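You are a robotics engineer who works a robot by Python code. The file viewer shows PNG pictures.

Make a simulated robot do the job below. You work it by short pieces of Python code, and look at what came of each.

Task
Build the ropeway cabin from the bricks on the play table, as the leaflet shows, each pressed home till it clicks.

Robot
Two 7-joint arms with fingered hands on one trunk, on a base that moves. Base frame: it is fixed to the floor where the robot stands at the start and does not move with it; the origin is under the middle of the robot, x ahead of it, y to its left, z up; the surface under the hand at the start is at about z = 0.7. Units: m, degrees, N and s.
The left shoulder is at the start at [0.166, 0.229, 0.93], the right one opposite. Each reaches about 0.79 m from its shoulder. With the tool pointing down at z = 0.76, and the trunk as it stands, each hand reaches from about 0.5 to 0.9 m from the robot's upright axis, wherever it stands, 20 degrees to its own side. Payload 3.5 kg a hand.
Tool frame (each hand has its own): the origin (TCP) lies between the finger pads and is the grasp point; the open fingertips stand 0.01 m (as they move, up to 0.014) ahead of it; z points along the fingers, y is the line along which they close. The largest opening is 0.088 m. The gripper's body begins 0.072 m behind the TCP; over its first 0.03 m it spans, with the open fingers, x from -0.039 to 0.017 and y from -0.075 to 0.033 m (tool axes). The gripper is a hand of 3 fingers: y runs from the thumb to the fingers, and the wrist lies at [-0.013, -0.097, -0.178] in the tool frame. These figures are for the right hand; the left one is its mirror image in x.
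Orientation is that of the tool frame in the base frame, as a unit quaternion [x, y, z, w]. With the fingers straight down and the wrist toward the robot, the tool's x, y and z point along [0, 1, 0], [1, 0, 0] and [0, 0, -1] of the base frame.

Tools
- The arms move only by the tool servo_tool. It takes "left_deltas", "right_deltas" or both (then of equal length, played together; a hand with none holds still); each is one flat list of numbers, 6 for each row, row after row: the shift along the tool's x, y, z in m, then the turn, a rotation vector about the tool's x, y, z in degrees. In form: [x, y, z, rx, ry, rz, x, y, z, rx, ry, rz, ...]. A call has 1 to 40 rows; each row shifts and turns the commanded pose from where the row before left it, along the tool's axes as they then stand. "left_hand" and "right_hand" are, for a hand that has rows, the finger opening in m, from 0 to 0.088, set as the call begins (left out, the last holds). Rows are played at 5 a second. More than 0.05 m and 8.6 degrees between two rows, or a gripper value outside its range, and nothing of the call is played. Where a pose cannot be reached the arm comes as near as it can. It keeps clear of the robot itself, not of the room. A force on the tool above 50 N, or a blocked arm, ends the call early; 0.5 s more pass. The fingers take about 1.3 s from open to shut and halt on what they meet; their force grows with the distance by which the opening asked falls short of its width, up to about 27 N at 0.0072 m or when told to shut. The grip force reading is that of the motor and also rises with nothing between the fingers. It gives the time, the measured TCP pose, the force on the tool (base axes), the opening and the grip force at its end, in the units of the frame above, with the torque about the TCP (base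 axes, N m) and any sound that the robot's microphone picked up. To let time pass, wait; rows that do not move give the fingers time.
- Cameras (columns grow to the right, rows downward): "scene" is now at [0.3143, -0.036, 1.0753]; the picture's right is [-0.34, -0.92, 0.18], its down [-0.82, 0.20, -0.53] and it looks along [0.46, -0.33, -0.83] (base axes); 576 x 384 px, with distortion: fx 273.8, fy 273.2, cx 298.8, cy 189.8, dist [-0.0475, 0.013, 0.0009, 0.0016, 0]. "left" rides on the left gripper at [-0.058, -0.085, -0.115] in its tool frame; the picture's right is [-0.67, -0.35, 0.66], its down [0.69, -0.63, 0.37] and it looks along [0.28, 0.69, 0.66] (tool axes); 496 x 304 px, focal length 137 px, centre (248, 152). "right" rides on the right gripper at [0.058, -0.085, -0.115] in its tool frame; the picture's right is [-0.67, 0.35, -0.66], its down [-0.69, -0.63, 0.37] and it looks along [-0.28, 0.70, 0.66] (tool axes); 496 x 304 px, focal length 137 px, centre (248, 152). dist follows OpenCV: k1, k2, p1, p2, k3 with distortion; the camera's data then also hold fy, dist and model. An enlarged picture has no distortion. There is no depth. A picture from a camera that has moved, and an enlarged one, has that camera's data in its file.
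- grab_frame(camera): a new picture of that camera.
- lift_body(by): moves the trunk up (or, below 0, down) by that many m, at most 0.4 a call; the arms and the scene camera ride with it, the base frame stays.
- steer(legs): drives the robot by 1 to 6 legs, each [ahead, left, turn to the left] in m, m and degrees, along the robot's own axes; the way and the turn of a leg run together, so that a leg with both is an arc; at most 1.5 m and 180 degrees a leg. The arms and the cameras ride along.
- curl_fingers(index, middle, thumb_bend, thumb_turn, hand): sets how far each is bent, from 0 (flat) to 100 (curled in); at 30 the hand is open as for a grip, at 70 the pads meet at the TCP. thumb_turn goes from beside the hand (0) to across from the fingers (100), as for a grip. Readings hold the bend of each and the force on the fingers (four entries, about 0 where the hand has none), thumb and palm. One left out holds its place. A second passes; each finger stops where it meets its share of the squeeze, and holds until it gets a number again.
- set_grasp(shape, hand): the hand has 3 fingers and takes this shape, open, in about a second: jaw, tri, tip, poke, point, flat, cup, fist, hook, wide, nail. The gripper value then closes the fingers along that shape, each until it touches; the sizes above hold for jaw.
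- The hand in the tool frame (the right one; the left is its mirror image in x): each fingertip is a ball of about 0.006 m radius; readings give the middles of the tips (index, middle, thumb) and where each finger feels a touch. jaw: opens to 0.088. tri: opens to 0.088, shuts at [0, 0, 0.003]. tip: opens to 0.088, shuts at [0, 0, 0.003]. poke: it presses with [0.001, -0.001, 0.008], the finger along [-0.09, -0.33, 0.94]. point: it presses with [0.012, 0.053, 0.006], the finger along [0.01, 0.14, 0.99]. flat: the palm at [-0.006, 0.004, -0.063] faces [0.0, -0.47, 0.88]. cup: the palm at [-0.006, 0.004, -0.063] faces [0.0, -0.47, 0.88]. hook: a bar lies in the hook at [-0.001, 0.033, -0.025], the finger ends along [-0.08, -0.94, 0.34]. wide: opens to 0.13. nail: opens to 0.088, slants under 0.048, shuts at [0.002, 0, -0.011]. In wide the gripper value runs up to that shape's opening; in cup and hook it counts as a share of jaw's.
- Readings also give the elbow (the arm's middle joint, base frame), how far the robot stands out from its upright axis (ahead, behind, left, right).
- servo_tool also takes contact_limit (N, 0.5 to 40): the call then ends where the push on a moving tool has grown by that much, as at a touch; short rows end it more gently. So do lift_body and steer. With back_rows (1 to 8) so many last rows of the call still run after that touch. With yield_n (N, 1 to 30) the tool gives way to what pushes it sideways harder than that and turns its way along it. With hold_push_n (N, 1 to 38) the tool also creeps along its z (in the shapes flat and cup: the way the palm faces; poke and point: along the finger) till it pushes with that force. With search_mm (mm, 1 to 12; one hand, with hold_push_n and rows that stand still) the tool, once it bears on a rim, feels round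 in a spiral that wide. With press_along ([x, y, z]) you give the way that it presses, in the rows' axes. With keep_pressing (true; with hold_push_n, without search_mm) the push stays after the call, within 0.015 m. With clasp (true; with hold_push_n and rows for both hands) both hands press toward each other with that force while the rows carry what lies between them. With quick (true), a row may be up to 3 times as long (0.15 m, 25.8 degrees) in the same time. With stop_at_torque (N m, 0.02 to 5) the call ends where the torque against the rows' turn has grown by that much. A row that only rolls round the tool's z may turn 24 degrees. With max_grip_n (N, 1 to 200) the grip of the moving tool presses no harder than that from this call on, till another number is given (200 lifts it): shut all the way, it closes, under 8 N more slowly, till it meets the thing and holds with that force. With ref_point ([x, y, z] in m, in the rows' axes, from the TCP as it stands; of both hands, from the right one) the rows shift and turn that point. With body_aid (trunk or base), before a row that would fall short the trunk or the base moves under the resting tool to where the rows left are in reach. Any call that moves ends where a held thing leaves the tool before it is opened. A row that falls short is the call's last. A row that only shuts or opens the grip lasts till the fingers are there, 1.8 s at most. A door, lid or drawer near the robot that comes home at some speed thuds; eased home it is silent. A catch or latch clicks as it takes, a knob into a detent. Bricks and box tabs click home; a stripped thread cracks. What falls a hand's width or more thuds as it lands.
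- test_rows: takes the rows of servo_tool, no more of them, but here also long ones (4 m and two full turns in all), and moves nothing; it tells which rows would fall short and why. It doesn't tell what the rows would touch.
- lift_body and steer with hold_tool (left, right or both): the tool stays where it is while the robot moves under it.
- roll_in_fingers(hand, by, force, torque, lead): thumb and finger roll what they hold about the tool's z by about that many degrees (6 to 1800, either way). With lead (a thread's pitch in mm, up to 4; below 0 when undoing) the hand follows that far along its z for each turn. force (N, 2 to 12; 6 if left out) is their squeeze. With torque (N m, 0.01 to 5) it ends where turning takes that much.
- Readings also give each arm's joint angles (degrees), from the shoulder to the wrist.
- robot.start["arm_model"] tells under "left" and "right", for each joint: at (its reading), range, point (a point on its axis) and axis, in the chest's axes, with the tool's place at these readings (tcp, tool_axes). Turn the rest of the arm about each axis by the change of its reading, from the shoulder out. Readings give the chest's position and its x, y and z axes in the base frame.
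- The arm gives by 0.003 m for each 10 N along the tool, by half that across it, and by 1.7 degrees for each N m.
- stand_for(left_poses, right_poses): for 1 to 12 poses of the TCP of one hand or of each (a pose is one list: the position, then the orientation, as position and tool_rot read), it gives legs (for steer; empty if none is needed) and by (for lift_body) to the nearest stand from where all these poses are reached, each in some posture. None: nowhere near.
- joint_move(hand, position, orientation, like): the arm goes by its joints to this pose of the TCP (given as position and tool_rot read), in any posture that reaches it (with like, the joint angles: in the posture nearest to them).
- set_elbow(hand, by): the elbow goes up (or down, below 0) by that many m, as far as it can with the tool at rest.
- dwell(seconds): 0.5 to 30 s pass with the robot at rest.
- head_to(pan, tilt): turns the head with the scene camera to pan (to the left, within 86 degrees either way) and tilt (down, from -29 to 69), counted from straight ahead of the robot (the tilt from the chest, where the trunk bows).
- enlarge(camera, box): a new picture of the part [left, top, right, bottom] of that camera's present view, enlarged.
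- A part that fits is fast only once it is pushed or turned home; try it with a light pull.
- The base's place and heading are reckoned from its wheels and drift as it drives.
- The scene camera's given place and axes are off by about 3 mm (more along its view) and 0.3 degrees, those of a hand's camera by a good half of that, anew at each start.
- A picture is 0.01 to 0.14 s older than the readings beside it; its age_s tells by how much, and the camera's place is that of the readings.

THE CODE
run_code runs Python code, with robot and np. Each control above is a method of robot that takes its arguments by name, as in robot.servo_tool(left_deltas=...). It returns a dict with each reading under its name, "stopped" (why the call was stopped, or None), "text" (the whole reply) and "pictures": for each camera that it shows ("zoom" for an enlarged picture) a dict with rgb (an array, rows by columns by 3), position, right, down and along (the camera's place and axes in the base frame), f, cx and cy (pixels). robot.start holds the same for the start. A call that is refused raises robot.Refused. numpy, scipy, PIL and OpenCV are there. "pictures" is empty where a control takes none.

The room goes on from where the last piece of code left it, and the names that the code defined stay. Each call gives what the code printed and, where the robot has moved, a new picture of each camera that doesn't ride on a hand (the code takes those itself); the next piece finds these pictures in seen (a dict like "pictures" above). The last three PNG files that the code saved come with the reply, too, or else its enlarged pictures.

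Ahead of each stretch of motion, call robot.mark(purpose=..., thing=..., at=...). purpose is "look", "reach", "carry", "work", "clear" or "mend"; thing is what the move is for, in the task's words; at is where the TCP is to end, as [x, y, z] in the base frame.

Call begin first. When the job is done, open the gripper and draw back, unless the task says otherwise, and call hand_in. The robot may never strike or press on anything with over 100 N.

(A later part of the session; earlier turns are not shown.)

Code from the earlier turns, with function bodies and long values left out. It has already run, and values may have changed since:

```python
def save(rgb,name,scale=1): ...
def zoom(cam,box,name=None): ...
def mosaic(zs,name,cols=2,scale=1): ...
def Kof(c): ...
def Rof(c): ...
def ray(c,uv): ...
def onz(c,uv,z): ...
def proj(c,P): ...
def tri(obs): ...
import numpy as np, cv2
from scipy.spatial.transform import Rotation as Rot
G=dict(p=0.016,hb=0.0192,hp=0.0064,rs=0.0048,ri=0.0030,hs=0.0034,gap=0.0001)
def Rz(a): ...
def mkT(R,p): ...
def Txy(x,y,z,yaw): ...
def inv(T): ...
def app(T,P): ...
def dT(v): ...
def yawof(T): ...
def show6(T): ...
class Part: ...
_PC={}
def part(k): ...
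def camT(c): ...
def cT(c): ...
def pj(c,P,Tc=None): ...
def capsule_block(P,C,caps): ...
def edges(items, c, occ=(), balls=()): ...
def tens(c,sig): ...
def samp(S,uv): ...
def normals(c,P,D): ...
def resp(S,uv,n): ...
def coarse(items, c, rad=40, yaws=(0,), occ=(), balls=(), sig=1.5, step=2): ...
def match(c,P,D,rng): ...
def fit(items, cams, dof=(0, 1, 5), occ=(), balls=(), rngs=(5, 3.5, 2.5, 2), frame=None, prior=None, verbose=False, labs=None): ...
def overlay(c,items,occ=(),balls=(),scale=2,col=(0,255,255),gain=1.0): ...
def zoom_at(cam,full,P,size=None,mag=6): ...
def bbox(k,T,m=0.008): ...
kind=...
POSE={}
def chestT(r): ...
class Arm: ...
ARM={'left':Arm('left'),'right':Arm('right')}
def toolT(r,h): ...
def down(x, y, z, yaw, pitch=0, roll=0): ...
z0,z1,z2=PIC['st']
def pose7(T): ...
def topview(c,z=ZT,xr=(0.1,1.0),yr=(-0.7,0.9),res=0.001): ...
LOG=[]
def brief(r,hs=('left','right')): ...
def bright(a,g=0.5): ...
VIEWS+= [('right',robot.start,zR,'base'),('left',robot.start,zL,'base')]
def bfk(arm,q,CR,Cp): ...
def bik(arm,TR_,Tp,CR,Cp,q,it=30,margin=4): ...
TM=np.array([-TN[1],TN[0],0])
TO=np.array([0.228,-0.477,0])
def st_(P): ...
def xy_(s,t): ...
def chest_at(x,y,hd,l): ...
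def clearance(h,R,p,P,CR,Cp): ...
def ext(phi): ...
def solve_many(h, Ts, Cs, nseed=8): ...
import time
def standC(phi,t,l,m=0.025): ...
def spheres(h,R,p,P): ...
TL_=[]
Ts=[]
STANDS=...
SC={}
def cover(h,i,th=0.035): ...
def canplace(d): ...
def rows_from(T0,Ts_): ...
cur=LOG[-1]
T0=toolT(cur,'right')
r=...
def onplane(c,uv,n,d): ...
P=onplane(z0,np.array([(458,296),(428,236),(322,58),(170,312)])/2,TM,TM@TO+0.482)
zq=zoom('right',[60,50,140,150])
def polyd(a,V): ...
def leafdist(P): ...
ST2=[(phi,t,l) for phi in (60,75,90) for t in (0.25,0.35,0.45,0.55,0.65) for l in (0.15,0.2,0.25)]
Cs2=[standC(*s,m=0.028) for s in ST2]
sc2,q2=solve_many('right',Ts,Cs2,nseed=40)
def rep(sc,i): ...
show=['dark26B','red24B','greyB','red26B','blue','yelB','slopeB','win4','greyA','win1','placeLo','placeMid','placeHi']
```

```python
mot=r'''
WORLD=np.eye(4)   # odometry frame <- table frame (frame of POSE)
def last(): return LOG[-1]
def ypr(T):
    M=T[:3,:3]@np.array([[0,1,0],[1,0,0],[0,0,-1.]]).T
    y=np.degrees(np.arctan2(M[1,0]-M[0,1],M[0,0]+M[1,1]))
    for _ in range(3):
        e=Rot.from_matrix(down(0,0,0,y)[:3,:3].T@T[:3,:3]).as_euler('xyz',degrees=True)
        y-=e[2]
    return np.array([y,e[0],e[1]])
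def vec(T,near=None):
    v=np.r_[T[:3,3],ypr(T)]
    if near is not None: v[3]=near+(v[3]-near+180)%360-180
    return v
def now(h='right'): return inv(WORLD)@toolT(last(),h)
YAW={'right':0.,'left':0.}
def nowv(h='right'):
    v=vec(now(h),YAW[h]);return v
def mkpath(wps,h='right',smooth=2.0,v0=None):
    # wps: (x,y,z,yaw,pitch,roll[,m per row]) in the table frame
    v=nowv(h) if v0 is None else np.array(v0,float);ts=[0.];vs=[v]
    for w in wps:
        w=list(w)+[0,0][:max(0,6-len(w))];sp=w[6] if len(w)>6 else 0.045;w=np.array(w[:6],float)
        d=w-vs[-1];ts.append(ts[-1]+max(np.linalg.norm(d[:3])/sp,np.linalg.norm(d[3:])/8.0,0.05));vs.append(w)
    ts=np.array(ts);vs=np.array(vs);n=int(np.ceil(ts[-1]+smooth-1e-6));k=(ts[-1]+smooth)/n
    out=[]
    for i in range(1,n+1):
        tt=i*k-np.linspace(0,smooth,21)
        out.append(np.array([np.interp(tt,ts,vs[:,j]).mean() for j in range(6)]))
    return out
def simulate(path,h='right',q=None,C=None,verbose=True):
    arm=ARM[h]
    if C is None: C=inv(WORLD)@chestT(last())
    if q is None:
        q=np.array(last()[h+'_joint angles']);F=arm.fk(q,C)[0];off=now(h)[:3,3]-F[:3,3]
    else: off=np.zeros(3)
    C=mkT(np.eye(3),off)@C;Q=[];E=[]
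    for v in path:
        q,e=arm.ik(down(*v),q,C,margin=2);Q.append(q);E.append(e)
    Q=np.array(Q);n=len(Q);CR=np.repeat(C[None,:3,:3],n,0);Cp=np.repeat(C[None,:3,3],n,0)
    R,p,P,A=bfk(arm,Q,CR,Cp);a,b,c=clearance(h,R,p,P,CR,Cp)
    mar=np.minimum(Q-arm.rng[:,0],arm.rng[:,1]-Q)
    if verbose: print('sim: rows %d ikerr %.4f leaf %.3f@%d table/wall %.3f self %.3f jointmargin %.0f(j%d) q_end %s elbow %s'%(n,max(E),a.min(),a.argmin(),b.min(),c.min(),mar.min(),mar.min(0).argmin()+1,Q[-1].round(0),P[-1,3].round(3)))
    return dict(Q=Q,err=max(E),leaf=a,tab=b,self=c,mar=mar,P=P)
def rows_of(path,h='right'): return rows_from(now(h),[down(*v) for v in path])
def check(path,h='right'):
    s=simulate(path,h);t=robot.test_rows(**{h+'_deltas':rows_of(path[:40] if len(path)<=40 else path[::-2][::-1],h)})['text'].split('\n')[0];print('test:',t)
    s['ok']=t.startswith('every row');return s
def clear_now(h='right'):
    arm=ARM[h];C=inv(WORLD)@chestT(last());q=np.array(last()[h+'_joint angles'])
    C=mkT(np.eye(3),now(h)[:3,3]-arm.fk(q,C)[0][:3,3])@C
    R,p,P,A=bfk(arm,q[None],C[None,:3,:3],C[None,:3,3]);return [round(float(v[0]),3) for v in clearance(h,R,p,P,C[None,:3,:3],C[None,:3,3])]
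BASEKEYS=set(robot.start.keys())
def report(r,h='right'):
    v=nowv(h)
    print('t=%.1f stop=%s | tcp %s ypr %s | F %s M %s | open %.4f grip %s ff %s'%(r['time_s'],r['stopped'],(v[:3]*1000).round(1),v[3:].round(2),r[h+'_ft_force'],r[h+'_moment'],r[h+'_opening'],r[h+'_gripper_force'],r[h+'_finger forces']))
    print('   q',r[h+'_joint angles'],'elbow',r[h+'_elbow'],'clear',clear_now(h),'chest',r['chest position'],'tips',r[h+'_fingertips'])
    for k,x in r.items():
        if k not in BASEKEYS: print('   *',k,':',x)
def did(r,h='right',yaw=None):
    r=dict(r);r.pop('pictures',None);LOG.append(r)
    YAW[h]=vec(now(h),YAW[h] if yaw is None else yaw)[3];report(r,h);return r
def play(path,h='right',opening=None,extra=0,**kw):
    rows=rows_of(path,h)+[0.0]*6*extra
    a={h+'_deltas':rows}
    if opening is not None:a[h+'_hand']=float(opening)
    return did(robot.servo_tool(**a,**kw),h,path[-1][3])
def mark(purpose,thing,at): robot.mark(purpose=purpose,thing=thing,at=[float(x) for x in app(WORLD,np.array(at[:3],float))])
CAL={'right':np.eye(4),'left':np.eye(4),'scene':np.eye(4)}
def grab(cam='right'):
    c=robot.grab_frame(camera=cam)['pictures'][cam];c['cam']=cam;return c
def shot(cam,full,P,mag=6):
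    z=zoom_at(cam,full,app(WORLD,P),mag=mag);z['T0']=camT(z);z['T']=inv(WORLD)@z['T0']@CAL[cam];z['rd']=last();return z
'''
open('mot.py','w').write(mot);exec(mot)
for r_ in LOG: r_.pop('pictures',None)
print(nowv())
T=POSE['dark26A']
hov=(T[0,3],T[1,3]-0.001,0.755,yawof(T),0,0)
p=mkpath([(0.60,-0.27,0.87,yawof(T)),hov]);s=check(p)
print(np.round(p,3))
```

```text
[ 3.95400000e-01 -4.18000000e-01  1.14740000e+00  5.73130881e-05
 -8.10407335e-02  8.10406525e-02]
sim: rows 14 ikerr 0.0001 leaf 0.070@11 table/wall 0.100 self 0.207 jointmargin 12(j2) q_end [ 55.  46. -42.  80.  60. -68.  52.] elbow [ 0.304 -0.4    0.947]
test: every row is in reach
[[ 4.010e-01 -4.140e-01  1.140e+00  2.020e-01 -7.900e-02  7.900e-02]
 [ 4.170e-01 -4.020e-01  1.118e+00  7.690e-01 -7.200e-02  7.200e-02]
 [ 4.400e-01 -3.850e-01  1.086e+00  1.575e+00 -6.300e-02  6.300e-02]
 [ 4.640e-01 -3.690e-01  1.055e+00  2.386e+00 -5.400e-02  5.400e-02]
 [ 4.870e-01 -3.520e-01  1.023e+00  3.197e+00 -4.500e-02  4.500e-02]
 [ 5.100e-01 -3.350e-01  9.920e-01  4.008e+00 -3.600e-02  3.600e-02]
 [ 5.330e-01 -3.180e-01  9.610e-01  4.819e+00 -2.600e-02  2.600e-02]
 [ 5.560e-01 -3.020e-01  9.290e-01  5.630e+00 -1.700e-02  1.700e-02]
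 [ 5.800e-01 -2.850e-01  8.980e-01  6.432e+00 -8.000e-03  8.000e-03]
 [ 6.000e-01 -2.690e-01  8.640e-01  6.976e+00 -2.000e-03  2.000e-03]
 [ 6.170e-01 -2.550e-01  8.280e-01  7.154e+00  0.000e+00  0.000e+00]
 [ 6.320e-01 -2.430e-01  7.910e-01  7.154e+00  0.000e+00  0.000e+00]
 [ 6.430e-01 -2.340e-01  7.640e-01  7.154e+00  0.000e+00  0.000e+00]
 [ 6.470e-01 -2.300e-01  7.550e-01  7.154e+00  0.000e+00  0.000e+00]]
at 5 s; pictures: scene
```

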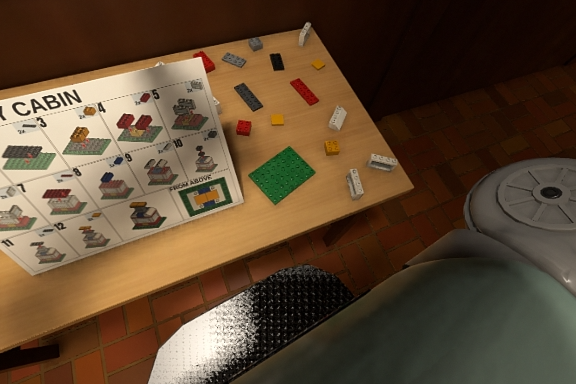

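```python
mark('reach','dark grey 2x6 plate',hov)
did(robot.set_grasp(shape='wide',hand='right'))
p=mkpath([(0.60,-0.27,0.87,yawof(T)),hov])
play(p,opening=0.112)
f=grab();save(f['rgb'],'a.png',2)
def locate(nme,f=None,T=None,rad=40,yaws=(-3,0,3),dof=(0,1,5),occ=(),balls=None,cam='right',name='b.png',items=None,mag=6):
    f=f or grab(cam);k=kind[nme];T=POSE[nme] if T is None else T
    z=shot(cam,f,bbox(k,T),mag);b=handballs() if balls is None else balls
    M,sc=coarse([(k,T)],z,rad=rad,yaws=yaws,occ=occ,balls=b);T1=M@T
    M,info=fit([(k,T1)],[z],dof=dof,occ=occ,balls=b);T1=M@T1
    M6,i6=fit([(k,T1)],[z],dof=range(6),occ=occ,balls=b,rngs=(3,2.5,2));T6=M6@T1
    print(nme,'score %.2f'%sc,show6(T1),'shift',((T1-T)[:3,3]*1000).round(1),'frac',info['frac'],'rms',info['rms'],'\n   6dof',show6(T6),'sd',i6['sd'],i6['rms'])
    z['fit']=T1;z['fit6']=T6;VIEWS.append((cam,last(),z,nme))
    if name: save(overlay(z,[(k,T1)],occ,b)['rgb'],name)
    return T1,z
def handballs(h='right'):
    Tt=now(h);tips=np.array(last()[h+'_fingertips']);B=[];sg=1 if h=='right' else -1
    for tp,root in zip(tips,([0.006*sg,0.045,-0.06],[-0.008*sg,0.045,-0.06],[0.0,-0.035,-0.05])):
        for f in np.linspace(0,1,9): B.append((app(Tt,tp*(1-f)+np.array(root)*f),0.0075+0.005*f))
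    return B
T1,z=locate('dark26A',f)
```

```text
t=6.2 stop=None | tcp [ 395.3 -418.  1147.6] ypr [ 0.   -0.08  0.08] | F [0.2, -0.3, 0.7] M [0.0, 0.03, -0.02] | open 0.1264 grip 0.0 ff [0.1, 0.1, 0.0, 0.0, 0.0, 0.0]
   q [64.4, 136.1, -35.0, 114.9, 142.9, -72.8, 35.1] elbow [0.0171, -0.4736, 1.2654] clear [0.356, 0.424, 0.221] chest [0.0351, -0.0017, 1.0955] tips [[0.0044, 0.0687, -0.0101], [-0.0089, 0.07, -0.0103], [-0.002, -0.0697, -0.0121]]
t=10.2 stop=None | tcp [ 645.1 -232.1  755.6] ypr [6.81 0.   0.  ] | F [-1.0, -0.6, -0.3] M [0.0, -0.05, 0.03] | open 0.1131 grip 0.0 ff [0.0, 0.1, 0.0, 0.1, 0.0, 0.1]
   q [57.0, 47.9, -46.9, 80.9, 60.6, -65.8, 55.1] elbow [0.3047, -0.4059, 0.9602] clear [0.077, 0.101, 0.212] chest [0.0358, -0.0004, 1.0942] tips [[0.0052, 0.0621, -0.0062], [-0.0093, 0.0625, -0.0047], [0.0003, -0.0624, -0.0066]]
   * right joints allow a turn about the tool's z of : [100.0, -80.0]
dark26A score 0.19 xyz(mm) [ 665.69 -232.62  701.  ] ypr [9.74 0.   0.  ] shift [19.1 -3.3  0. ] frac 0.16 rms 0.79 
   6dof xyz(mm) [ 667.64 -234.06  697.92] ypr [10.22 -1.27 -1.61] sd [1.6  1.05 2.63 1.92 1.71 0.93] 0.77
at 10 s; pictures: scene, a.png, b.png
```

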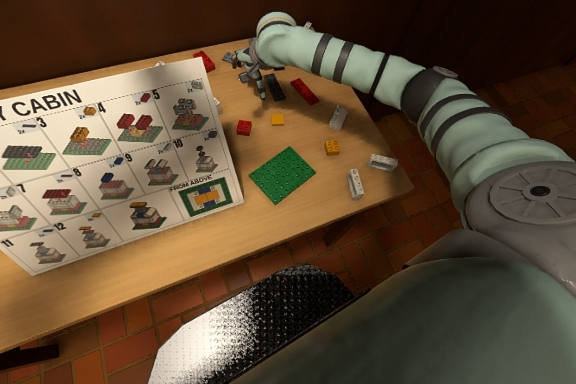

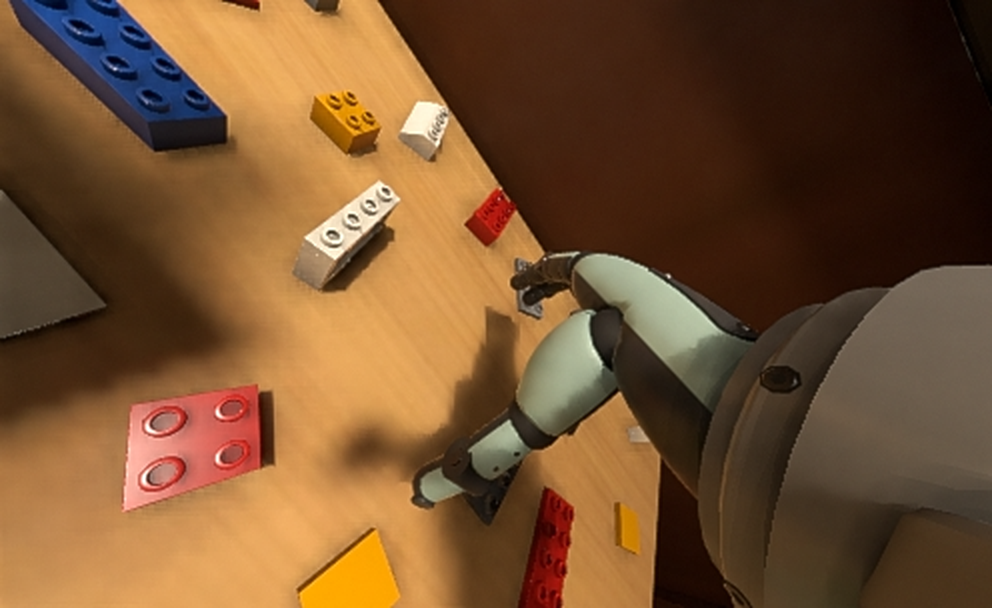

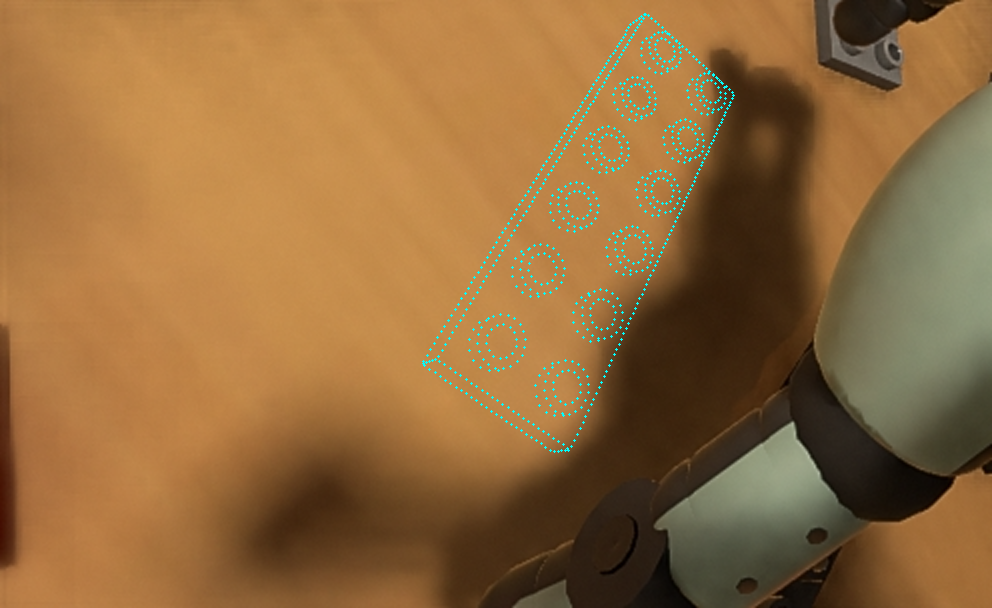

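```python
fs=grab('scene')
z=zoom('scene',[205,40,325,135]);save(bright(z['rgb'],0.7),'a.png',2)
z=zoom('right',[200,180,340,280]);save(bright(z['rgb'],0.7),'b.png',2)
for n in ['red22','win3','yelB','slopeB','blue','red26A','tileA']:
    locate(n,f,name=None)
print(last()['text'])
```

```text
red22 score 1.08 xyz(mm) [ 553.32 -174.25  701.  ] ypr [54.34  0.    0.  ] shift [-0.1  0.1  0. ] frac 0.95 rms 0.97 
   6dof xyz(mm) [ 554.62 -174.58  701.05] ypr [54.16 -1.29 -3.48] sd [0.03 0.04 0.26 0.73 0.54 0.13] 0.78
win3 score 1.05 xyz(mm) [ 658.39 -130.55  701.  ] ypr [13.45  0.    0.  ] shift [1.1 0.4 0. ] frac 0.85 rms 0.77 
   6dof xyz(mm) [ 658.02 -130.85  702.01] ypr [13.47 -0.38 -0.03] sd [0.25 0.13 0.35 0.16 0.27 0.11] 0.89
yelB score 0.97 xyz(mm) [730.23 -52.21 701.  ] ypr [7.93 0.   0.  ] shift [1.9 0.9 0. ] frac 0.75 rms 0.78 
   6dof xyz(mm) [731.08 -51.63 700.23] ypr [ 7.87 -0.41 -0.14] sd [0.28 0.21 0.25 0.18 0.22 0.16] 0.65
slopeB score 0.95 xyz(mm) [817.46 -61.39 701.  ] ypr [-152.06    0.      0.  ] shift [3.9 1.3 0. ] frac 0.84 rms 0.74 
   6dof xyz(mm) [817.29 -61.26 701.35] ypr [-152.2     0.5    -0.86] sd [1.09 0.48 0.57 0.37 0.18 0.1 ] 0.56
blue score 0.97 xyz(mm) [634.63 -18.73 701.  ] ypr [91.72  0.    0.  ] shift [1.1 1.6 0. ] frac 0.87 rms 0.85 
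   6dof xyz(mm) [634.31 -19.27 701.89] ypr [91.84 -0.48 -0.31] sd [0.17 0.37 0.36 0.28 0.28 0.16] 0.86
red26A score 0.80 xyz(mm) [ 600.89 -379.85  701.  ] ypr [6.38 0.   0.  ] shift [ 0.3 -1.9  0. ] frac 0.87 rms 0.8 
   6dof xyz(mm) [ 600.1  -378.03  702.69] ypr [6.31 0.21 0.12] sd [0.38 1.05 0.92 0.57 0.57 0.61] 0.76
tileA score 1.11 xyz(mm) [ 544.57 -264.38  701.  ] ypr [66.24  0.    0.  ] shift [ 0.2 -0.2  0. ] frac 0.96 rms 0.46 
   6dof xyz(mm) [ 544.64 -265.01  699.6 ] ypr [66.56  0.18 -0.63] sd [0.1  0.44 1.08 1.08 2.01 0.61] 0.44
time_s: 10.2
left_position: [0.4672, 0.0031, 1.1763]
left_tool_rot: [0.707, 0.708, 0.001, 0.0]
left_ft_force: [0.3, 0.2, 0.1]
left_moment: [0.03, -0.01, -0.01]
left_opening: 0.0878
left_gripper_force: 0.1
left_shape: jaw
left_bend: [30.0, 30.0, 30.0, 97.0]
left_finger forces: [0.1, 0.0, 0.1, 0.0, 0.0, 0.0]
left_fingertips: [[-0.0055, 0.0488, 0.0024], [0.0093, 0.0497, 0.0031], [-0.0004, -0.0502, 0.0014]]
left_joint angles: [149.8, 49.2, -94.1, 99.9, 130.9, -94.9, 108.9]
left_elbow: [0.2765, 0.2918, 1.3465]
right_position: [0.6451, -0.2321, 0.7556]
right_tool_rot: [0.664, 0.748, 0.0, 0.0]
right_ft_force: [-1.0, -0.6, -0.3]
right_moment: [0.0, -0.05, 0.03]
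right_opening: 0.1131
right_gripper_force: 0.0
right_shape: wide
right_bend: [22.0, 22.0, 0.0, 100.0]
right_finger forces: [0.0, 0.1, 0.0, 0.1, 0.0, 0.1]
right_fingertips: [[0.0052, 0.0621, -0.0062], [-0.0093, 0.0625, -0.0047], [0.0003, -0.0624, -0.0066]]
right_joint angles: [57.0, 47.9, -46.9, 80.9, 60.6, -65.8, 55.1]
right_elbow: [0.3047, -0.4059, 0.9602]
right joints allow a turn about the tool's z of: [100.0, -80.0]
trunk travel left (down, up): [-0.175, 0.28]
robot x, y, heading: [0.0018, 0.0012, 0.0]
stands out: [0.72, 0.23, 0.348, 0.482]
chest position: [0.0358, -0.0004, 1.0942]
chest axes: [[0.978, 0.0002, -0.2088], [0.0, 1.0, 0.0008], [0.2088, -0.0008, 0.9779]]
head pan, tilt: [-30.0, 55.0]
at 10 s; pictures: a.png, b.png
```

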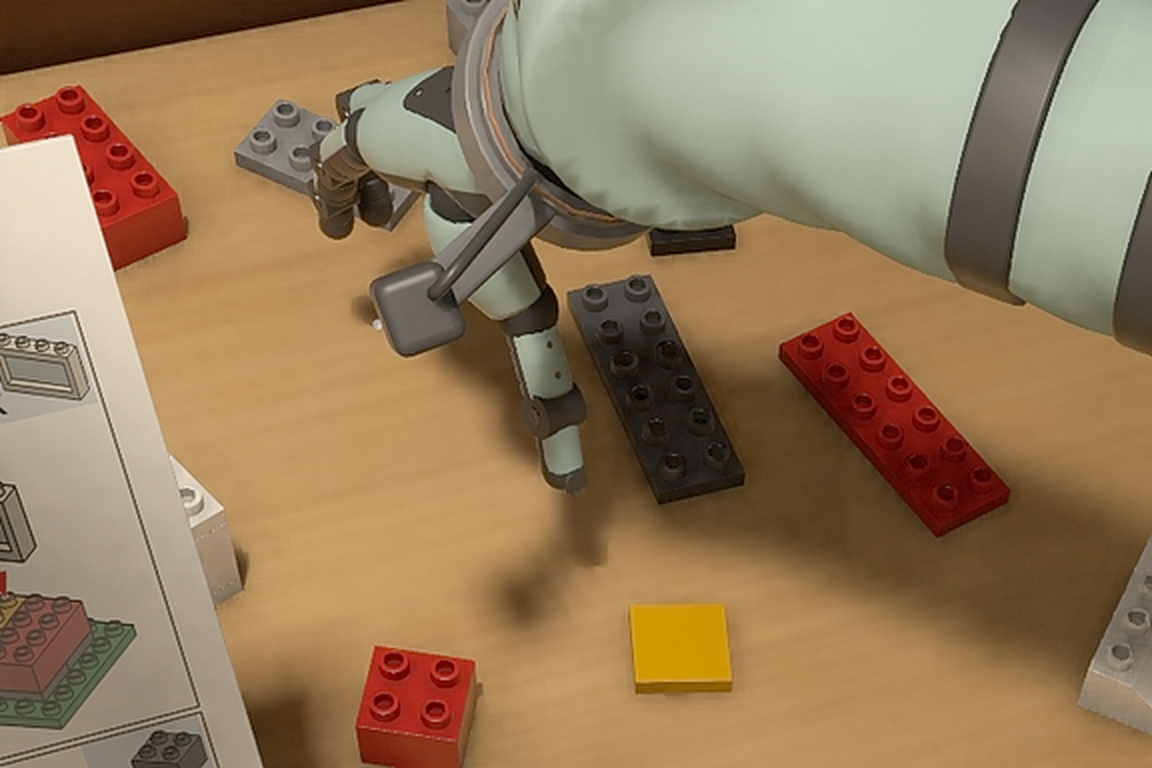

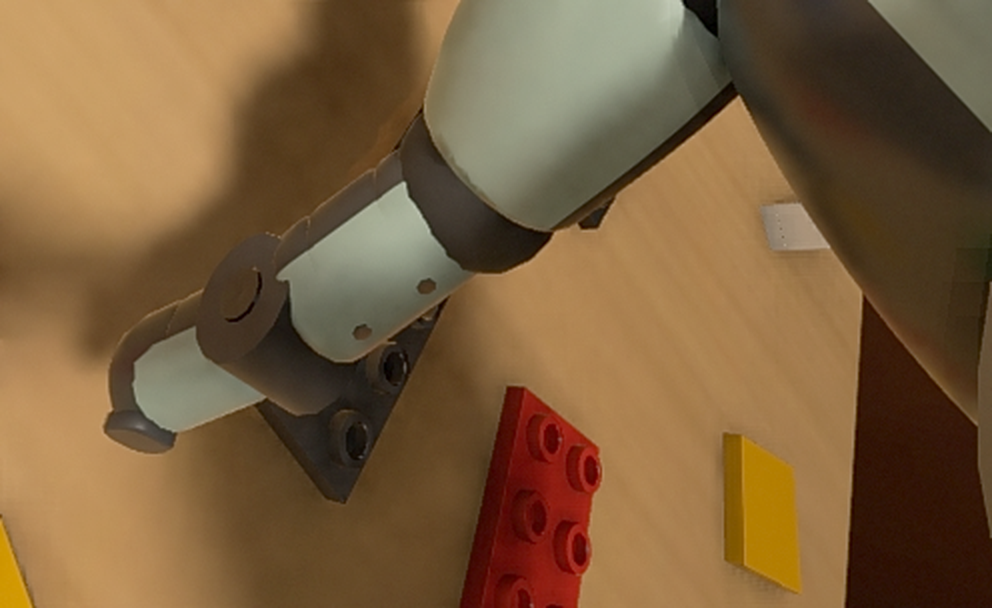

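```python
VIEWS=[v for v in VIEWS if not (v[3]=='dark26A' and v[1] is last())]
vs=[v for v in VIEWS if v[1] is last()]
o=[overlay(v[2],[(kind[v[3]],v[2]['fit'])],scale=2) for v in vs if v[3] in ('red22','win3','blue','slopeB')]
mosaic(o,'m1.png',cols=2)
```

```text
at 10 s; pictures: m1.png
```

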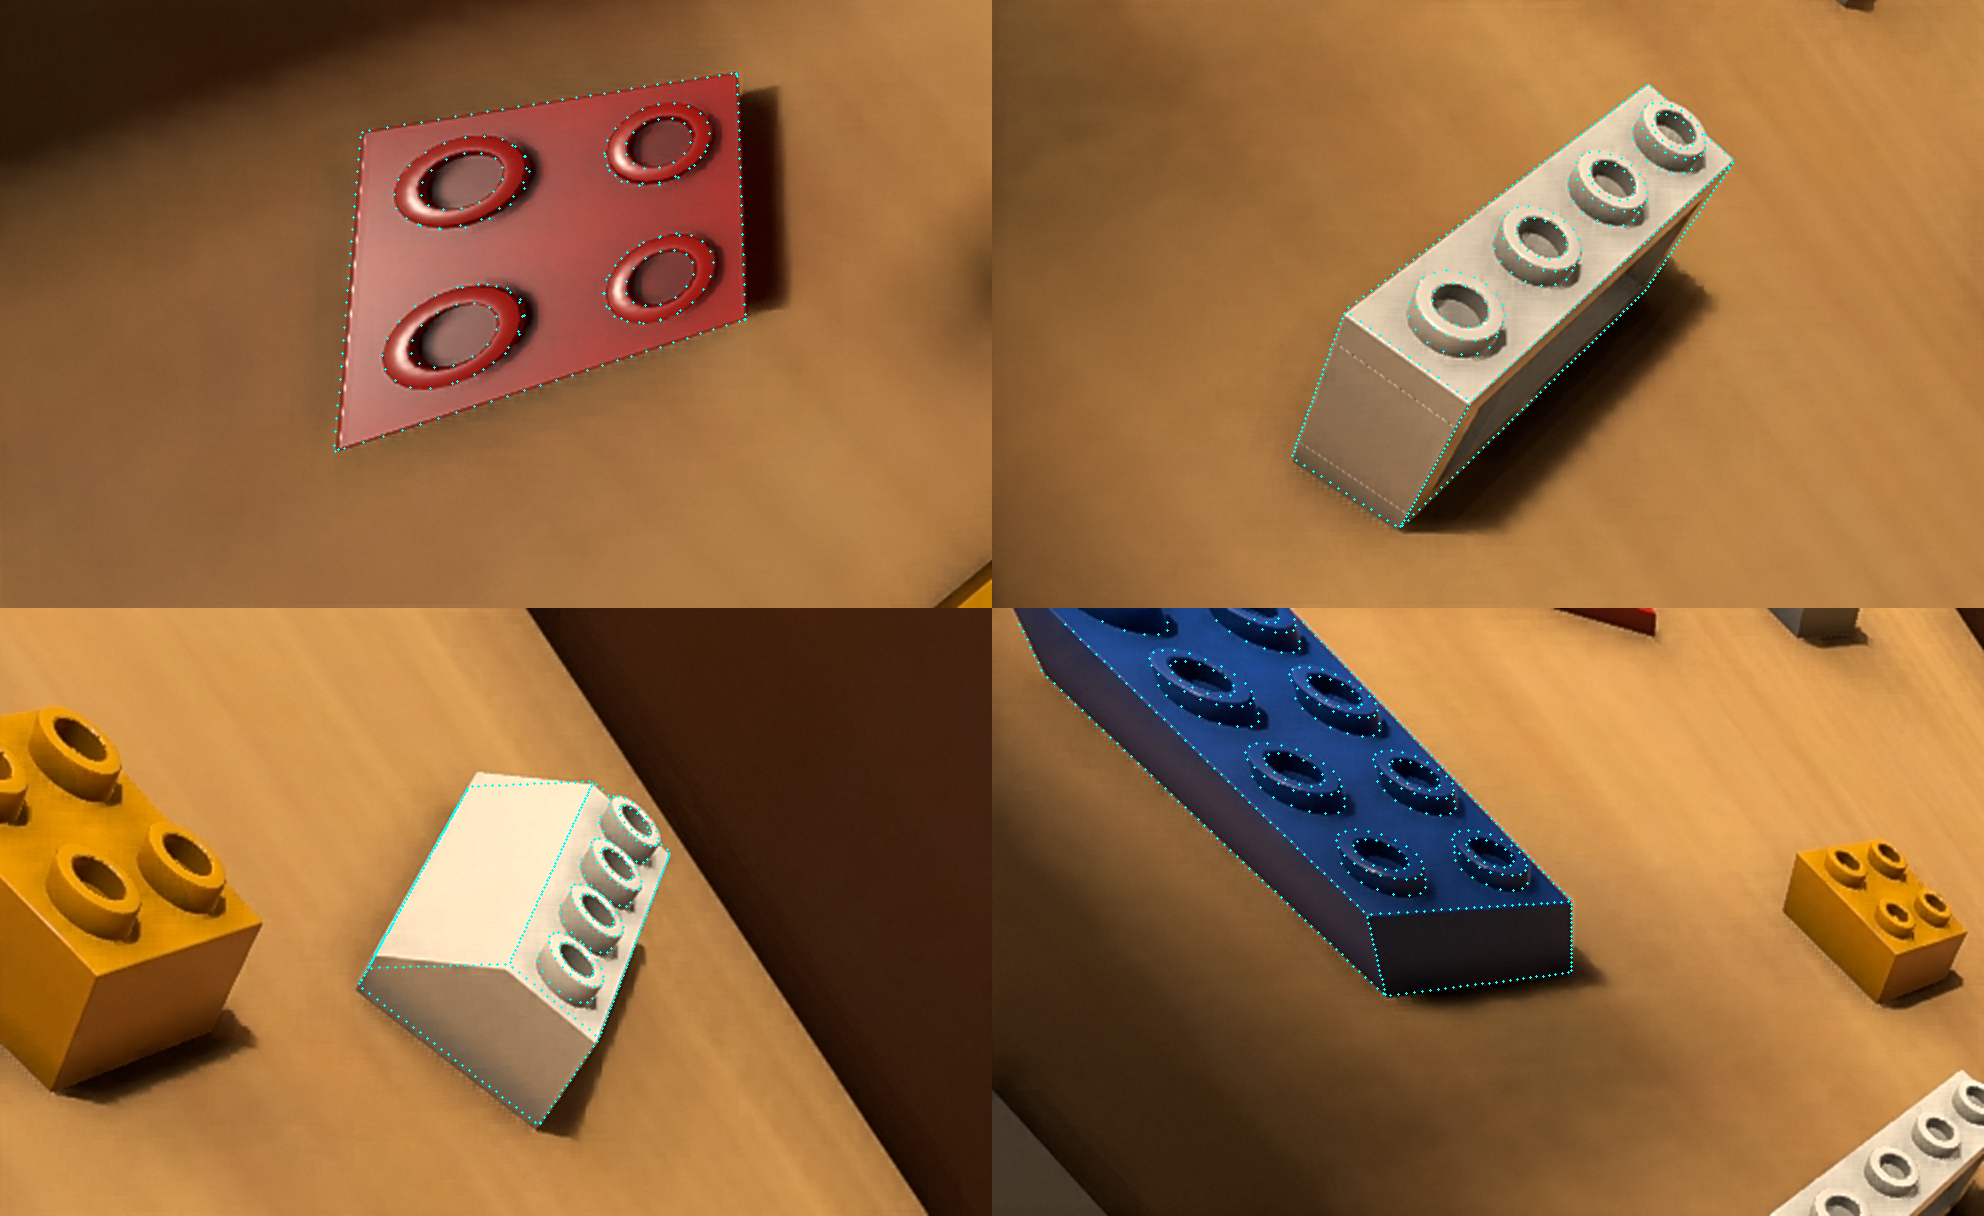

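```python
ba=r'''
def prep(v):
    cam,rd,z,n=v
    if 'obs' in z: return z['obs']
    k=kind[n];T=z.get('fit6',z['fit']);P,D,L=edges([(k,T)],z,z.get('occ',()),z.get('balls',()))
    q,nn,ok,w,d=match(z,P,D,2.0);w=w*np.array([1,0.4,1,0.7,0.2])[L]
    i=np.where(ok)[0]
    if len(i)>260:i=np.random.RandomState(0).choice(i,260,replace=False)
    Ti=inv(T);Dl=D[i]@T[:3,:3]
    z['obs']=(app(Ti,P[i]),np.c_[Dl[:,1],-Dl[:,0],np.zeros(len(i))],L[i],q[i],nn[i],np.sqrt(w[i]))
    z.setdefault('T0',camT(z));return z['obs']
def bundle(views,shape=False,sig_rd=(0.0005,0.07),iters=8,free_world={}):
    names=sorted({v[3] for v in views});cams=sorted({v[0] for v in views});keys=sorted({(v[0],v[1]['time_s']) for v in views})
    ix={};n=0
    for a,m in [(('p',a),3) for a in names]+[(('c',a),6) for a in cams]+[(('r',a),6) for a in keys]+[(('z',),1),(('s',),4)]:
        ix[a]=np.arange(n,n+m);n+=m
    pri=np.zeros(n);x=np.zeros(n)
    for a in names:pri[ix['p',a]]=[1/0.05,1/0.05,1/0.3]
    for a in cams:pri[ix['c',a]]=[1/0.004]*3+[1/np.radians(0.4)]*3 if a=='scene' else [1/0.002]*3+[1/np.radians(0.2)]*3
    for a in keys:pri[ix['r',a]]=[1/sig_rd[0]]*3+[1/np.radians(sig_rd[1])]*3
    pri[ix['z',]]=1/0.003;pri[ix['s',]]=[1/0.0005]*3+[1/0.5] if shape else 1e9
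    def vres(v,y):
        cam,rd,z,nm=v;P,Rd,L,q,nn,w=z['obs'];s=y[16:20]
        P=P+Rd*(((L==2)|(L==4))*s[0]+(L==3)*s[1])[:,None];P[:,2]+=((L==2)|(L==3))*s[2]
        T=POSE[nm];T=Txy(T[0,3]+y[0],T[1,3]+y[1],T[2,3]+y[15],yawof(T)+np.degrees(y[2]))
        Tc=inv(z.get('W',np.eye(4)))@z['T0']@dT(y[9:15])@dT(y[3:9])
        return ((pj(z,app(T,P),Tc)+s[3]-q)*nn).sum(1)*w*0.5
    for v in views:prep(v)
    for it in range(iters):
        H=np.diag(pri**2);g=pri**2*x;tot=0;cnt=0
        for v in views:
            id_=np.r_[ix['p',v[3]],ix['c',v[0]],ix['r',(v[0],v[1]['time_s'])],ix['z',],ix['s',]];y=x[id_];r=vres(v,y)
            if len(r)==0:continue
            J=np.stack([(vres(v,y+1e-6*e)-r)/1e-6 for e in np.eye(20)],1)
            wt=1/np.sqrt(1+(r/0.35)**2) if it>1 else np.ones(len(r))
            H[np.ix_(id_,id_)]+=(J.T*wt)@J;g[id_]+=(J.T*wt)@r;tot+=(r**2).sum();cnt+=len(r)
        x-=np.linalg.solve(H,g)
    sd=np.sqrt(np.diag(np.linalg.inv(H)));u=np.array([1000]*3+[57.3]*3)
    print('rms',np.sqrt(tot/cnt)*2,'dz',(x[ix['z',]]*1000).round(2),(sd[ix['z',]]*1000).round(2),'shape',(x[ix['s',]]*[1000,1000,1000,1]).round(2))
    for a in cams:print(a,(x[ix['c',a]]*u).round(2),'sd',(sd[ix['c',a]]*u).round(2))
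    for a in keys:print('  ',a,(x[ix['r',a]]*u).round(2))
    newp={a:Txy(POSE[a][0,3]+x[ix['p',a]][0],POSE[a][1,3]+x[ix['p',a]][1],POSE[a][2,3]+x[ix['z',]][0],yawof(POSE[a])+np.degrees(x[ix['p',a]][2])) for a in names}
    return newp,{a:dT(x[ix['c',a]]) for a in cams},x[ix['z',]][0],x[ix['s',]]
'''
open('ba.py','w').write(ba);exec(ba)
G['lip']=0.0055;_PC.clear()
for v in VIEWS:
    if 'fit' not in v[2]:
        T=POSE[v[3]];k=kind[v[3]]
        if v[3]=='base':
            M,sc=coarse([(k,T)],v[2],rad=12);T=M@T
        M,info=fit([(k,T)],[v[2]]);v[2]['fit']=M@T
    v[2].pop('fit6',None)
    M,info=fit([(kind[v[3]],v[2]['fit'])],[v[2]],dof=(0,1,2,5),prior=[.003,.003,.002,.1],rngs=(3,2,2));v[2]['fit']=M@v[2]['fit']
t0=time.time()
newp,cal,dz,sh=bundle(VIEWS,shape=True);print(time.time()-t0)
```

```text
rms 0.6353889288816155 dz [-2.03] [1.25] shape [-0.14 -0.02  0.6  -0.74]
left [ 0.07 -0.2  -2.28 -0.12 -0.15 -0.12] sd [1.31 1.34 1.31 0.09 0.08 0.09]
right [ 0.64 -0.6   2.71  0.01 -0.14  0.06] sd [1.29 1.36 1.31 0.07 0.06 0.07]
scene [-0.35  4.55 -4.34 -0.29  0.19  0.16] sd [1.45 1.39 1.35 0.07 0.09 0.11]
   ('left', 0.0) [-0.01  0.4   0.49 -0.01 -0.06  0.07]
   ('left', 5.3) [ 0.01 -0.41 -0.63 -0.    0.04 -0.08]
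   ('right', 0.0) [0.42 0.68 0.09 0.03 0.04 0.03]
   ('right', 5.3) [ 0.38 -1.09 -1.27 -0.03 -0.    0.02]
   ('right', 10.2) [-0.76  0.38  1.35 -0.01 -0.05 -0.05]
   ('scene', 5.3) [-0.01  0.07 -0.07 -0.01  0.01  0.  ]
5.967284679412842
at 10 s; pictures: none, as the robot has not moved
```

```python
G.update(rs=0.0047,ri=0.003,hs=0.004);PP=-0.5;_PC.clear();ZT=0.700
POSE.update(newp)
for n in POSE: POSE[n][2,3]=ZT
oldA=POSE['dark26A'];POSE['dark26A_0']=oldA;kind['dark26A_0']='p26'
VIEWS=[(a,b,c,'dark26A_0' if d=='dark26A' else d) for a,b,c,d in VIEWS]
for n in ['base','red22','tileA','red26A','yelA','slopeA','win1','win2']:
    k=kind[n];z=zoom_at('scene',fs,bbox(k,POSE[n]));z['T0']=camT(z);z['T']=z['T0']@cal['scene']
    M,sc=coarse([(k,POSE[n])],z,rad=12);z['fit']=M@POSE[n];VIEWS.append(('scene',last(),z,n))
for v in VIEWS:
    v[2].pop('obs',None)
    M,info=fit([(kind[v[3]],v[2]['fit'])],[v[2]],dof=(0,1,2,5),prior=[.003,.003,.002,.1],rngs=(3,2,2));v[2]['fit']=M@v[2]['fit']
newp,cal,dz,sh=bundle(VIEWS,shape=True,sig_rd=(0.0008,0.07))
POSE.update(newp);CAL.update(cal)
for n in POSE: POSE[n][2,3]=ZT
for cam,rd,z,n in VIEWS:
    if cam=='right' and n in('win3',): print(rd['time_s'],show6(inv(toolT(rd,'right'))@z['T0']))
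T=Txy(0.645,-0.30,ZT,15)
T1,z=locate('dark26A',fs,T=T,cam='scene',rad=60,yaws=np.arange(-15,16,3),balls=())
POSE['dark26A']=T1
```

```text
rms 0.5839455388658764 dz [-1.16] [1.26] shape [-0.05 -0.05  0.11 -0.25]
left [-0.01  0.23 -1.52 -0.08 -0.04 -0.12] sd [1.35 1.38 1.35 0.09 0.08 0.09]
right [ 0.68 -0.48  2.43 -0.05 -0.14  0.08] sd [1.33 1.39 1.34 0.08 0.06 0.08]
scene [-0.5   4.41 -4.59 -0.33  0.23  0.22] sd [1.53 1.45 1.39 0.06 0.07 0.11]
   ('left', 0.0) [ 0.16  0.63  0.69 -0.01 -0.03  0.04]
   ('left', 5.3) [-0.17 -0.6  -0.94 -0.    0.02 -0.06]
   ('right', 0.0) [0.43 0.69 0.09 0.03 0.03 0.04]
   ('right', 5.3) [ 0.57 -1.47 -1.23 -0.05 -0.02  0.01]
   ('right', 10.2) [-0.89  0.7   1.53  0.02 -0.03 -0.03]
   ('scene', 5.3) [-0.1   0.26 -0.11  0.01  0.01 -0.  ]
   ('scene', 10.2) [ 0.08 -0.08 -0.08 -0.02 -0.    0.01]
0.0 xyz(mm) [  57.98  -86.38 -116.7 ] ypr [152.4   40.8   28.86]
5.3 xyz(mm) [  54.26  -85.84 -115.24] ypr [152.45  40.83  28.9 ]
10.2 xyz(mm) [  58.18  -84.9  -115.7 ] ypr [152.51  40.9   28.91]
dark26A score 0.36 xyz(mm) [ 651.15 -305.24  700.  ] ypr [-0.8  0.   0. ] shift [ 6.1 -5.2  0. ] frac 0.45 rms 0.91 
   6dof xyz(mm) [ 645.94 -301.83  706.24] ypr [-1.07  0.23  2.96] sd [3.45 1.87 3.94 0.78 0.47 0.31] 0.9
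at 10 s; pictures: b.png
```

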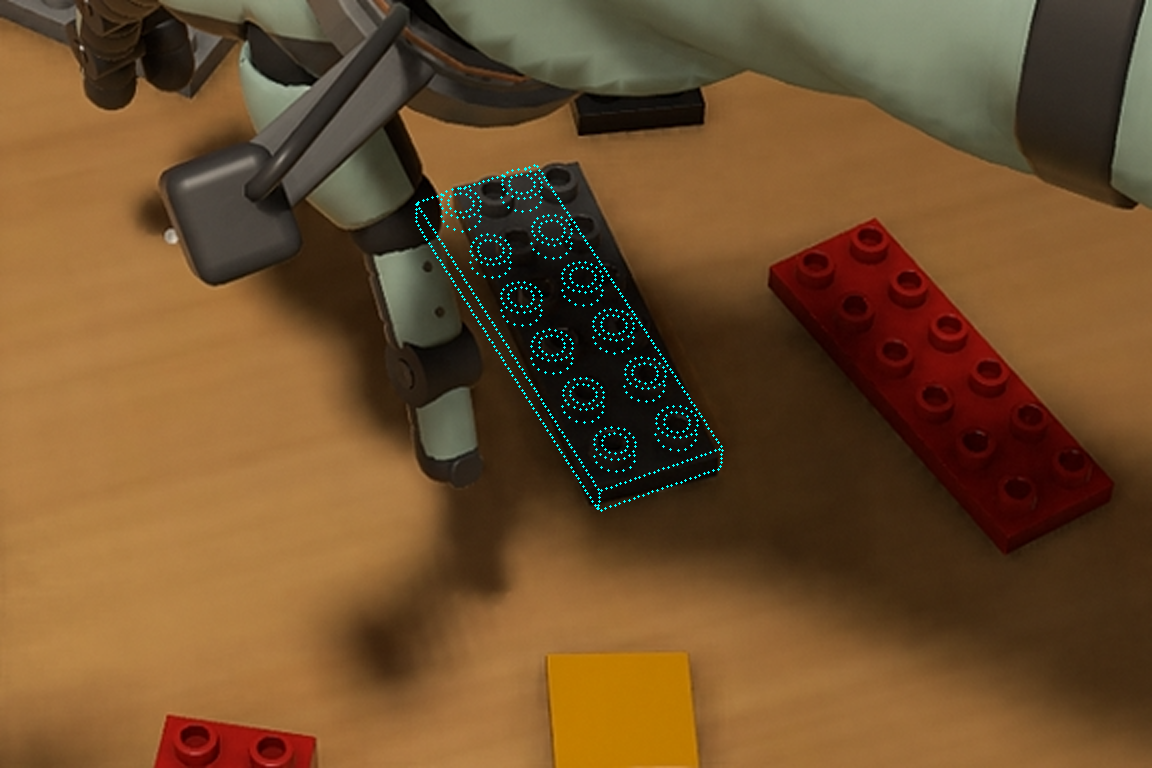

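```python
VIEWS.pop()
T=Txy(0.652,-0.309,ZT,-8)
T1,z=locate('dark26A',fs,T=T,cam='scene',rad=30,yaws=np.arange(-10,11,2),balls=())
POSE['dark26A']=T1
XN={'right':mkT(np.array([[-0.67,0.35,-0.66],[-0.69,-0.63,0.37],[-0.28,0.70,0.66]]).T,[0.058,-0.085,-0.115])}
Rs=Rot.from_matrix([(inv(toolT(rd,'right'))@z_['T0'])[:3,:3] for cam,rd,z_,n in VIEWS if cam=='right' and n=='win3']).mean().as_matrix()
XN['right'][:3,:3]=Rs;print(Rs.T.round(4))
for cam,rd,z_,n in VIEWS:
    if cam=='right' and n=='win3': print(rd['time_s'],rd['right_position'],((z_['T0']@inv(XN['right']))[:3,3]).round(4))
f2=grab();print(f2['position'],f['position'])
# fingertips drawn into the hand picture
tips=np.array(last()['right_fingertips']);o=[]
for P in (tips[:2],tips[2:]):
    z=zoom_at('right',f,app(f and (camT(f)@inv(XN['right'])),P));im=overlay(z,[],gain=1.6)['rgb']
    for X,col in ((XN['right'],(0,255,0)),(XN['right']@CAL['right'],(0,255,255))):
        for p_ in P:
            q=app(inv(X),p_);n=q/np.linalg.norm(q);a=np.cross(n,[0,0,1.]);a/=np.linalg.norm(a);b=np.cross(n,a)
            for t in np.arange(0,6.28,0.15):
                u=pj(z,q+0.006*(a*np.cos(t)+b*np.sin(t)),np.eye(4))[0];cv2.circle(im,tuple(((u+.5)*2-.5).round().astype(int).tolist()),1,col,-1)
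    o.append({'rgb':im})
mosaic(o,'m1.png',cols=2)
```

```text
dark26A score 0.74 xyz(mm) [ 650.76 -309.31  700.  ] ypr [-7.78  0.    0.  ] shift [-1.2 -0.3  0. ] frac 0.87 rms 0.61 
   6dof xyz(mm) [ 653.8  -310.97  696.57] ypr [-7.52 -0.65  0.35] sd [1.55 0.86 1.77 0.42 0.23 0.12] 0.55
[[-0.6707  0.3499 -0.654 ]
 [-0.6851 -0.6301  0.3655]
 [-0.2843  0.6932  0.6623]]
0.0 [0.3953, -0.42, 0.9969] [ 0.3939 -0.4199  0.9985]
5.3 [0.3954, -0.418, 1.1474] [ 0.3946 -0.4217  1.1476]
10.2 [0.6451, -0.2321, 0.7556] [ 0.6452 -0.2321  0.7564]
[ 0.5539 -0.1844  0.8713] [ 0.5539 -0.1844  0.8713]
at 10 s; pictures: b.png, m1.png
```

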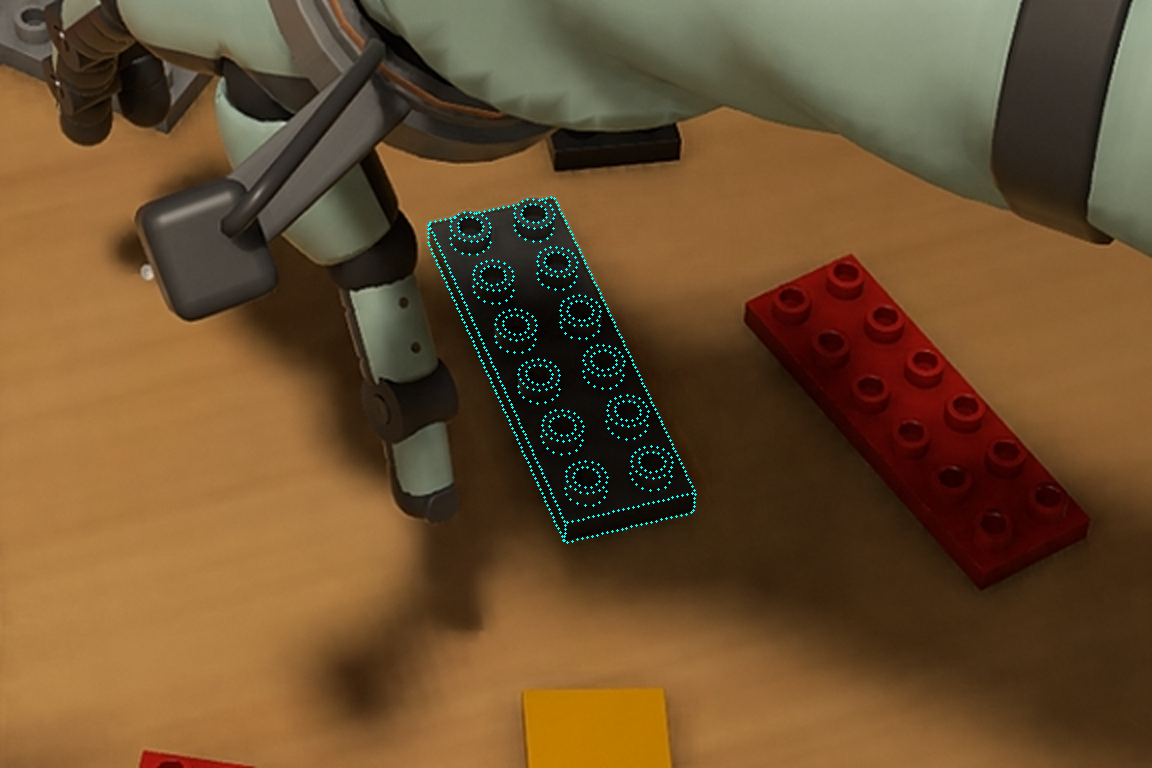

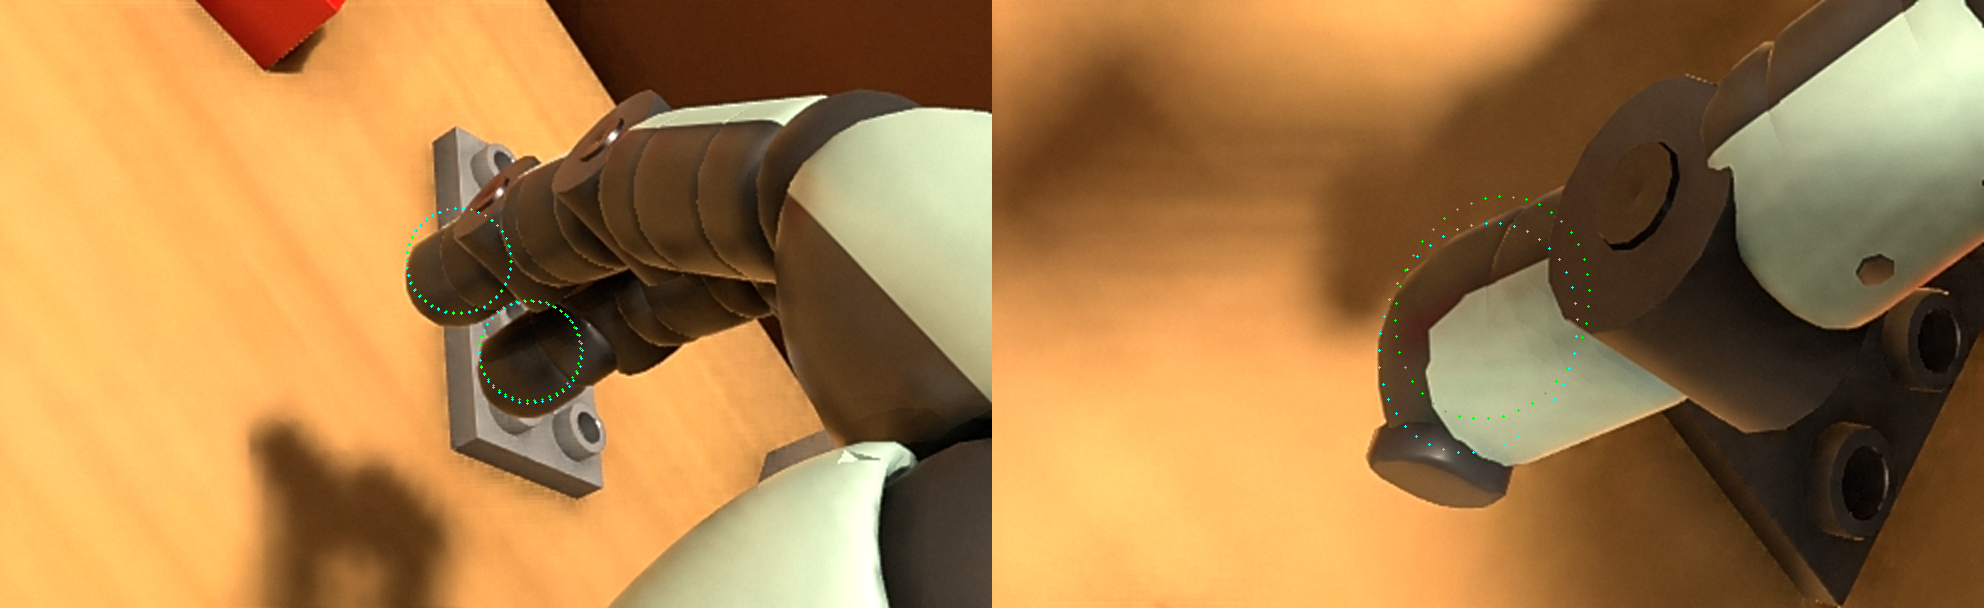

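```python
def grasp_pose(n,dyaw,z,xoff=-0.002,near=None,T=None):
    T=POSE[n] if T is None else T;y=yawof(T)+dyaw
    if near is not None: y=near+(y-near+180)%360-180
    p=T[:3,3]-xoff*np.array([-np.sin(np.radians(y)),np.cos(np.radians(y)),0])
    return np.array([p[0],p[1],z,y,0,0])
g=grasp_pose('dark26A',0,0.716,xoff=-0.003)
p=mkpath([g+[0,0,0.02,0,0,0],list(g)+[0.015]]);s=check(p)
if s['ok']:
    mark('reach','dark grey 2x6 plate',g)
    play(p,opening=0.107)
    f=grab();T1,z=locate('dark26A',f,rad=20)
    def intool(T,z): return XN['right']@CAL['right']@inv(z['T'])@T
    print('in tool',show6(intool(T1,z)))
    zs=zoom_at('scene',grab('scene'),bbox('p26',T1,0.02));save(bright(zs['rgb'],0.7),'a.png',2)
```

```text
sim: rows 6 ikerr 0.0001 leaf 0.083@0 table/wall 0.062 self 0.212 jointmargin 64(j4) q_end [ 53.  48. -45.  73.  54. -62.  63.] elbow [ 0.293 -0.414  0.948]
test: every row is in reach
t=11.7 stop=None | tcp [ 650.3 -305.9  715.7] ypr [-7.38  0.31 -0.18] | F [0.6, 0.4, -0.2] M [0.0, -0.02, -0.03] | open 0.1082 grip 0.1 ff [0.1, 0.0, 0.1, 0.0, 0.0, 0.0]
   q [52.8, 48.3, -44.9, 73.3, 54.0, -62.8, 62.5] elbow [0.2889, -0.4105, 0.9468] clear [0.142, 0.062, 0.212] chest [0.0359, -0.0005, 1.0942] tips [[0.0047, 0.0595, -0.0036], [-0.0089, 0.059, -0.0025], [-0.0003, -0.0593, -0.0042]]
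   * right joints allow a turn about the tool's z of : [80.0, -70.0]
dark26A score 0.78 xyz(mm) [ 651.3  -308.97  700.  ] ypr [-7.62  0.    0.  ] shift [0.5 0.3 0. ] frac 0.91 rms 0.55 
   6dof xyz(mm) [ 651.36 -308.96  700.07] ypr [-7.42 -0.54 -0.04] sd [0.19 0.18 0.33 0.37 0.28 0.13] 0.48
in tool xyz(mm) [-4.03  1.41 16.19] ypr [  90.23    0.24 -179.77]
at 12 s; pictures: scene, b.png, a.png
```

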